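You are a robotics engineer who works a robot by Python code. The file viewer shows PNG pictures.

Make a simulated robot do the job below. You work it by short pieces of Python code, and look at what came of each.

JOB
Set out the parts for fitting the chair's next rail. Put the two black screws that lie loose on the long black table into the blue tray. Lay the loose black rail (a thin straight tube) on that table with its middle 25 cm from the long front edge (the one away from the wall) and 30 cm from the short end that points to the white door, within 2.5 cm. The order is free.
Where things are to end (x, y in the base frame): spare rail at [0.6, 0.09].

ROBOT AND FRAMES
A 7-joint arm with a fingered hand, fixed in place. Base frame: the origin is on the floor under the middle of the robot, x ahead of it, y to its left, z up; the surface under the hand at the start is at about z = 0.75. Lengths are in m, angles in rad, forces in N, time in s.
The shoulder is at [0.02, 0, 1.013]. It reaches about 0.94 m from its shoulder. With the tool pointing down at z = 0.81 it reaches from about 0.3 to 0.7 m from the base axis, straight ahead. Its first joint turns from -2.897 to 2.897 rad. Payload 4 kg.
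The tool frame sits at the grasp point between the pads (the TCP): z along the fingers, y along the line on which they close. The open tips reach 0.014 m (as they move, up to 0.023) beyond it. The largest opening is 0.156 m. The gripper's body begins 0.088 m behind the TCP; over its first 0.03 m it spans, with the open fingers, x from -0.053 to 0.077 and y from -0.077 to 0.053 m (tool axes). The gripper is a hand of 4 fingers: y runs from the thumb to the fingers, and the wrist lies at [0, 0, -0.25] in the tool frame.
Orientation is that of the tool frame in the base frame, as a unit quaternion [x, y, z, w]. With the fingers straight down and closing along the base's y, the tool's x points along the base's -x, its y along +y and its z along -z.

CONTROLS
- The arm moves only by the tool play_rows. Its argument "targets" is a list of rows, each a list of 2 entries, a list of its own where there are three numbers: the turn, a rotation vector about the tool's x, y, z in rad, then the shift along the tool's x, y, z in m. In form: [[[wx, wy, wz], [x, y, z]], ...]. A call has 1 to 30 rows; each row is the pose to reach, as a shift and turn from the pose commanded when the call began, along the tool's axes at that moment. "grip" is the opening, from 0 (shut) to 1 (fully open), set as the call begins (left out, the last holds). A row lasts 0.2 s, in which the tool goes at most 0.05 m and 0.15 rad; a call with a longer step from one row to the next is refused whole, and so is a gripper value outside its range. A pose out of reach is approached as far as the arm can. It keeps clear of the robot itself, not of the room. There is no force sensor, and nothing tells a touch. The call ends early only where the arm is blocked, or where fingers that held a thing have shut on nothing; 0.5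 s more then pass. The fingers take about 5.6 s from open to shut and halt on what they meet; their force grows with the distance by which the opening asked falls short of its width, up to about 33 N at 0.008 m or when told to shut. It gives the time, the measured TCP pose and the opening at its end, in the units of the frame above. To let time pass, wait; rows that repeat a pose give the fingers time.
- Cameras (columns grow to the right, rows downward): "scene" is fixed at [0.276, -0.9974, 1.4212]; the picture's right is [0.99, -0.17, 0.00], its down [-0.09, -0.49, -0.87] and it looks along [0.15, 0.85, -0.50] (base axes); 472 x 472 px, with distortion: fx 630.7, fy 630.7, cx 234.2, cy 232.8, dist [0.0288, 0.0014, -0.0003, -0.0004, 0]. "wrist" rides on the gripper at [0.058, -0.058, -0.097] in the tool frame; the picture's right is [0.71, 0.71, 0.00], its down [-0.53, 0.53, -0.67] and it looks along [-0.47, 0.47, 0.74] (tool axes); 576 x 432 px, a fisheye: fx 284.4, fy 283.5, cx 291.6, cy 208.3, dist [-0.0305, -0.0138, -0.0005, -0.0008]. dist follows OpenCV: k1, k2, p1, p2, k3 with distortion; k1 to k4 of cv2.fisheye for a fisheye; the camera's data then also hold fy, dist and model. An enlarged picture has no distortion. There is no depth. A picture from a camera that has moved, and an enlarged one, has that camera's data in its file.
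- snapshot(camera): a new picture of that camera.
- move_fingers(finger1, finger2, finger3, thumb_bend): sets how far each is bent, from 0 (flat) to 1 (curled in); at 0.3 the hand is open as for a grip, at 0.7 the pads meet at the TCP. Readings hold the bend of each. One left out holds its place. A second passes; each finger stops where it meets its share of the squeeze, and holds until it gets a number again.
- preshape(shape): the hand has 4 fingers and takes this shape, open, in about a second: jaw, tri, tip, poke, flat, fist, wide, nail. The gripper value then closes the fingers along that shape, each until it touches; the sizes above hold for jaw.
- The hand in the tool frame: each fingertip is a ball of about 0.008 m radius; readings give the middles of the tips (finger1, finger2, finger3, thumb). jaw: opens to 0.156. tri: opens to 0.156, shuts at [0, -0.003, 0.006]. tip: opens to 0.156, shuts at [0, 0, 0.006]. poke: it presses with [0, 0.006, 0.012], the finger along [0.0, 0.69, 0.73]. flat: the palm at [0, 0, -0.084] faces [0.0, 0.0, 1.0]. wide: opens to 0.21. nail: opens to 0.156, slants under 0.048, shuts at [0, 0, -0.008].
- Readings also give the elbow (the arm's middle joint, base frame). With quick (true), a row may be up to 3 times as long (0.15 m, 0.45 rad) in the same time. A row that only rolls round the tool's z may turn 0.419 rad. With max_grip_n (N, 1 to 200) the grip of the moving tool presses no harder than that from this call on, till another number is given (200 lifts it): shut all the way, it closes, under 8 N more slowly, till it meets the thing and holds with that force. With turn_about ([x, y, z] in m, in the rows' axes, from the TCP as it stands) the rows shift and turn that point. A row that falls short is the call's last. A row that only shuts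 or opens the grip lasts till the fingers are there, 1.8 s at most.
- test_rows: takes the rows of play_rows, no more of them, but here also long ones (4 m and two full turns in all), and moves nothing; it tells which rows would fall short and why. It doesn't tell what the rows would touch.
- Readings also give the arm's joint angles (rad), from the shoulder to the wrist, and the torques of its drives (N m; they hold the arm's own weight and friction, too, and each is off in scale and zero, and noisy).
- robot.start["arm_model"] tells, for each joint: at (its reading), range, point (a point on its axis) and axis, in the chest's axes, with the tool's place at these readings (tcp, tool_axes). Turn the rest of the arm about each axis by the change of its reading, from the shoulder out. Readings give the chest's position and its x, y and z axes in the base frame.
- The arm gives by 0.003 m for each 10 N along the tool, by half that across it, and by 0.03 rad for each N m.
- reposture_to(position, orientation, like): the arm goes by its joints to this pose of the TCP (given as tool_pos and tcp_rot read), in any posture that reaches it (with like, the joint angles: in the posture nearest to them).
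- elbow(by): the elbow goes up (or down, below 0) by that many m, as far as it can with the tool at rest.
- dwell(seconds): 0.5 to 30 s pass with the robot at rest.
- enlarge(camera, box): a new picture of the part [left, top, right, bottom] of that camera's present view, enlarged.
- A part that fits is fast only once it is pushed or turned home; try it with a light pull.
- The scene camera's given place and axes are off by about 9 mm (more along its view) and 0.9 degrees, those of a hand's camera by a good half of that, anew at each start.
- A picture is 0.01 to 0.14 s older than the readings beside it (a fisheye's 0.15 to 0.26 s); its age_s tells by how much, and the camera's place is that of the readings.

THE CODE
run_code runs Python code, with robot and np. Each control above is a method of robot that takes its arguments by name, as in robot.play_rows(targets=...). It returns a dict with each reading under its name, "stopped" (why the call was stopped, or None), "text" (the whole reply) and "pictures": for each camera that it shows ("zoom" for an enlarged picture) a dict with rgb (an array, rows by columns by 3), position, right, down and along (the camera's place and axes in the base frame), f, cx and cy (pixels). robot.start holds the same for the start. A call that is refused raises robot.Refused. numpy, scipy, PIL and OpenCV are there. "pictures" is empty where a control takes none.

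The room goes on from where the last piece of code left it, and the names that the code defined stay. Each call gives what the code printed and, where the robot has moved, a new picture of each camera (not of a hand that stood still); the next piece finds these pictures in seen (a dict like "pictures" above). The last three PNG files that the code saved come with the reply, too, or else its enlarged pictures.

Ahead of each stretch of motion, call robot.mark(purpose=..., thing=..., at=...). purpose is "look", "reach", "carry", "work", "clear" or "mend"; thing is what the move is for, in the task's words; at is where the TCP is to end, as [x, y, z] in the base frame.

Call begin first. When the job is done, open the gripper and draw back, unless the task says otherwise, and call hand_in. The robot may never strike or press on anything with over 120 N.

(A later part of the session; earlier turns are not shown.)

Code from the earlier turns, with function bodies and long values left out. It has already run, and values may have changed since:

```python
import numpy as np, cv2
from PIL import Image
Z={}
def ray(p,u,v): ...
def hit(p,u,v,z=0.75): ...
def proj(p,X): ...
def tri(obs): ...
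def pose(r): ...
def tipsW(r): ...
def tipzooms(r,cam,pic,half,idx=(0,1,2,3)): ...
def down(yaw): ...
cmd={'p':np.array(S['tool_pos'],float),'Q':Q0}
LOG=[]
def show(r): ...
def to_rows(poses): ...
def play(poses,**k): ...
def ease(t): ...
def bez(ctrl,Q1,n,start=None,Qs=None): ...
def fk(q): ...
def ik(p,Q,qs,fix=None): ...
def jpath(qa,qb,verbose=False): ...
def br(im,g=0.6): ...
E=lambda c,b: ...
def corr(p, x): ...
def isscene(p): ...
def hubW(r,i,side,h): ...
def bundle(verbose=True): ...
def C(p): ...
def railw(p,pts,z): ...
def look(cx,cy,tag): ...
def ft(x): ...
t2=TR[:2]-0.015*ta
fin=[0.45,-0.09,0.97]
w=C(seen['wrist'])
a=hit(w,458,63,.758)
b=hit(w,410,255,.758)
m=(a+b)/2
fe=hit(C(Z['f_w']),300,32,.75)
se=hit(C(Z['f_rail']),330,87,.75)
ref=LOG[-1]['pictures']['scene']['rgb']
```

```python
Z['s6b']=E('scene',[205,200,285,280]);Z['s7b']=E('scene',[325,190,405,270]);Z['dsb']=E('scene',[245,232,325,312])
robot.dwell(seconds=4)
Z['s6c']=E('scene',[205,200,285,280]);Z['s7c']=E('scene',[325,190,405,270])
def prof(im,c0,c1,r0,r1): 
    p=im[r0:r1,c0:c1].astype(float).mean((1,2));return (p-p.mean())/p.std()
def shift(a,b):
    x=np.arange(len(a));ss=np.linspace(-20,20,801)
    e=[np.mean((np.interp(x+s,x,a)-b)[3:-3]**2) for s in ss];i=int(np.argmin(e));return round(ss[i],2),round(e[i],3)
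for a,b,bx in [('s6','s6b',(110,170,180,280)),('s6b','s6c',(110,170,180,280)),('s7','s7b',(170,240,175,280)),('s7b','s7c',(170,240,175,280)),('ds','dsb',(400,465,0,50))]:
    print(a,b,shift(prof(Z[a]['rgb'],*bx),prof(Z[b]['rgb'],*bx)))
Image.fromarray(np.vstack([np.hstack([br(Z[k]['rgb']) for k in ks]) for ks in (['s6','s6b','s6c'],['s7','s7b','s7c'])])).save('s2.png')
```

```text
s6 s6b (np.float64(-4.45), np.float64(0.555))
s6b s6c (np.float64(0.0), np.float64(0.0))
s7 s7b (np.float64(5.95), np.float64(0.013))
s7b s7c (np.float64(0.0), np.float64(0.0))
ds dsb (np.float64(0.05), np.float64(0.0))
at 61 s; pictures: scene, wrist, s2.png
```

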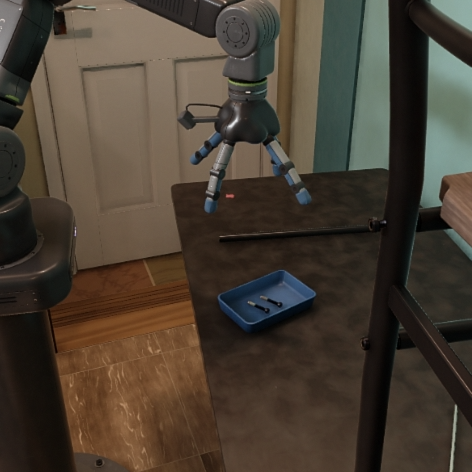

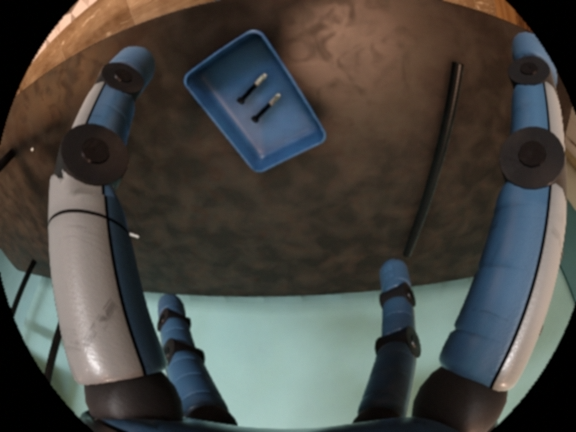

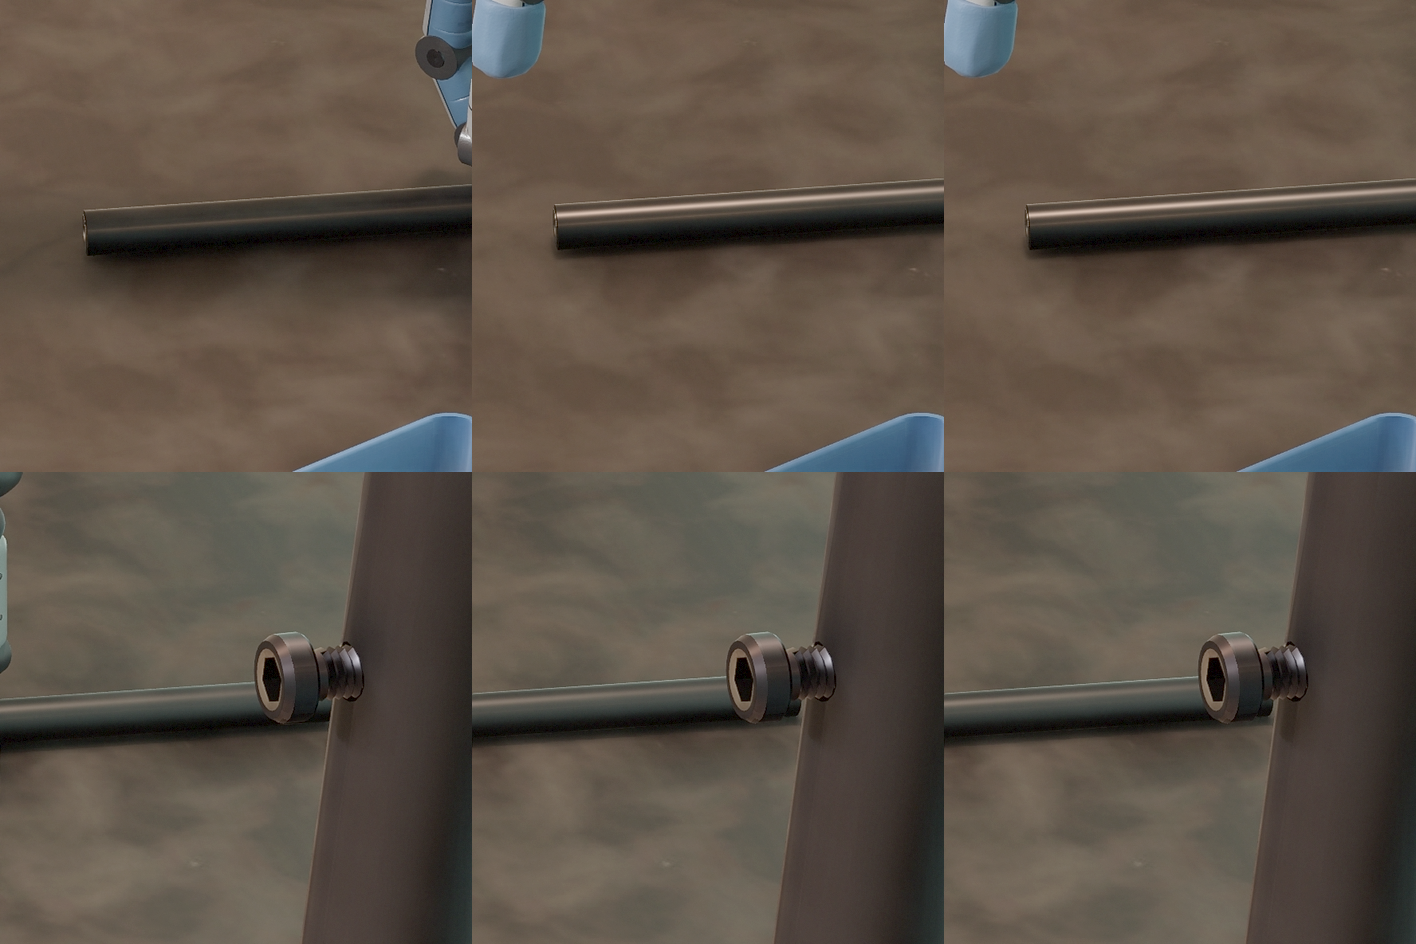

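Request:
hand_in()

```text
Handed in.
```

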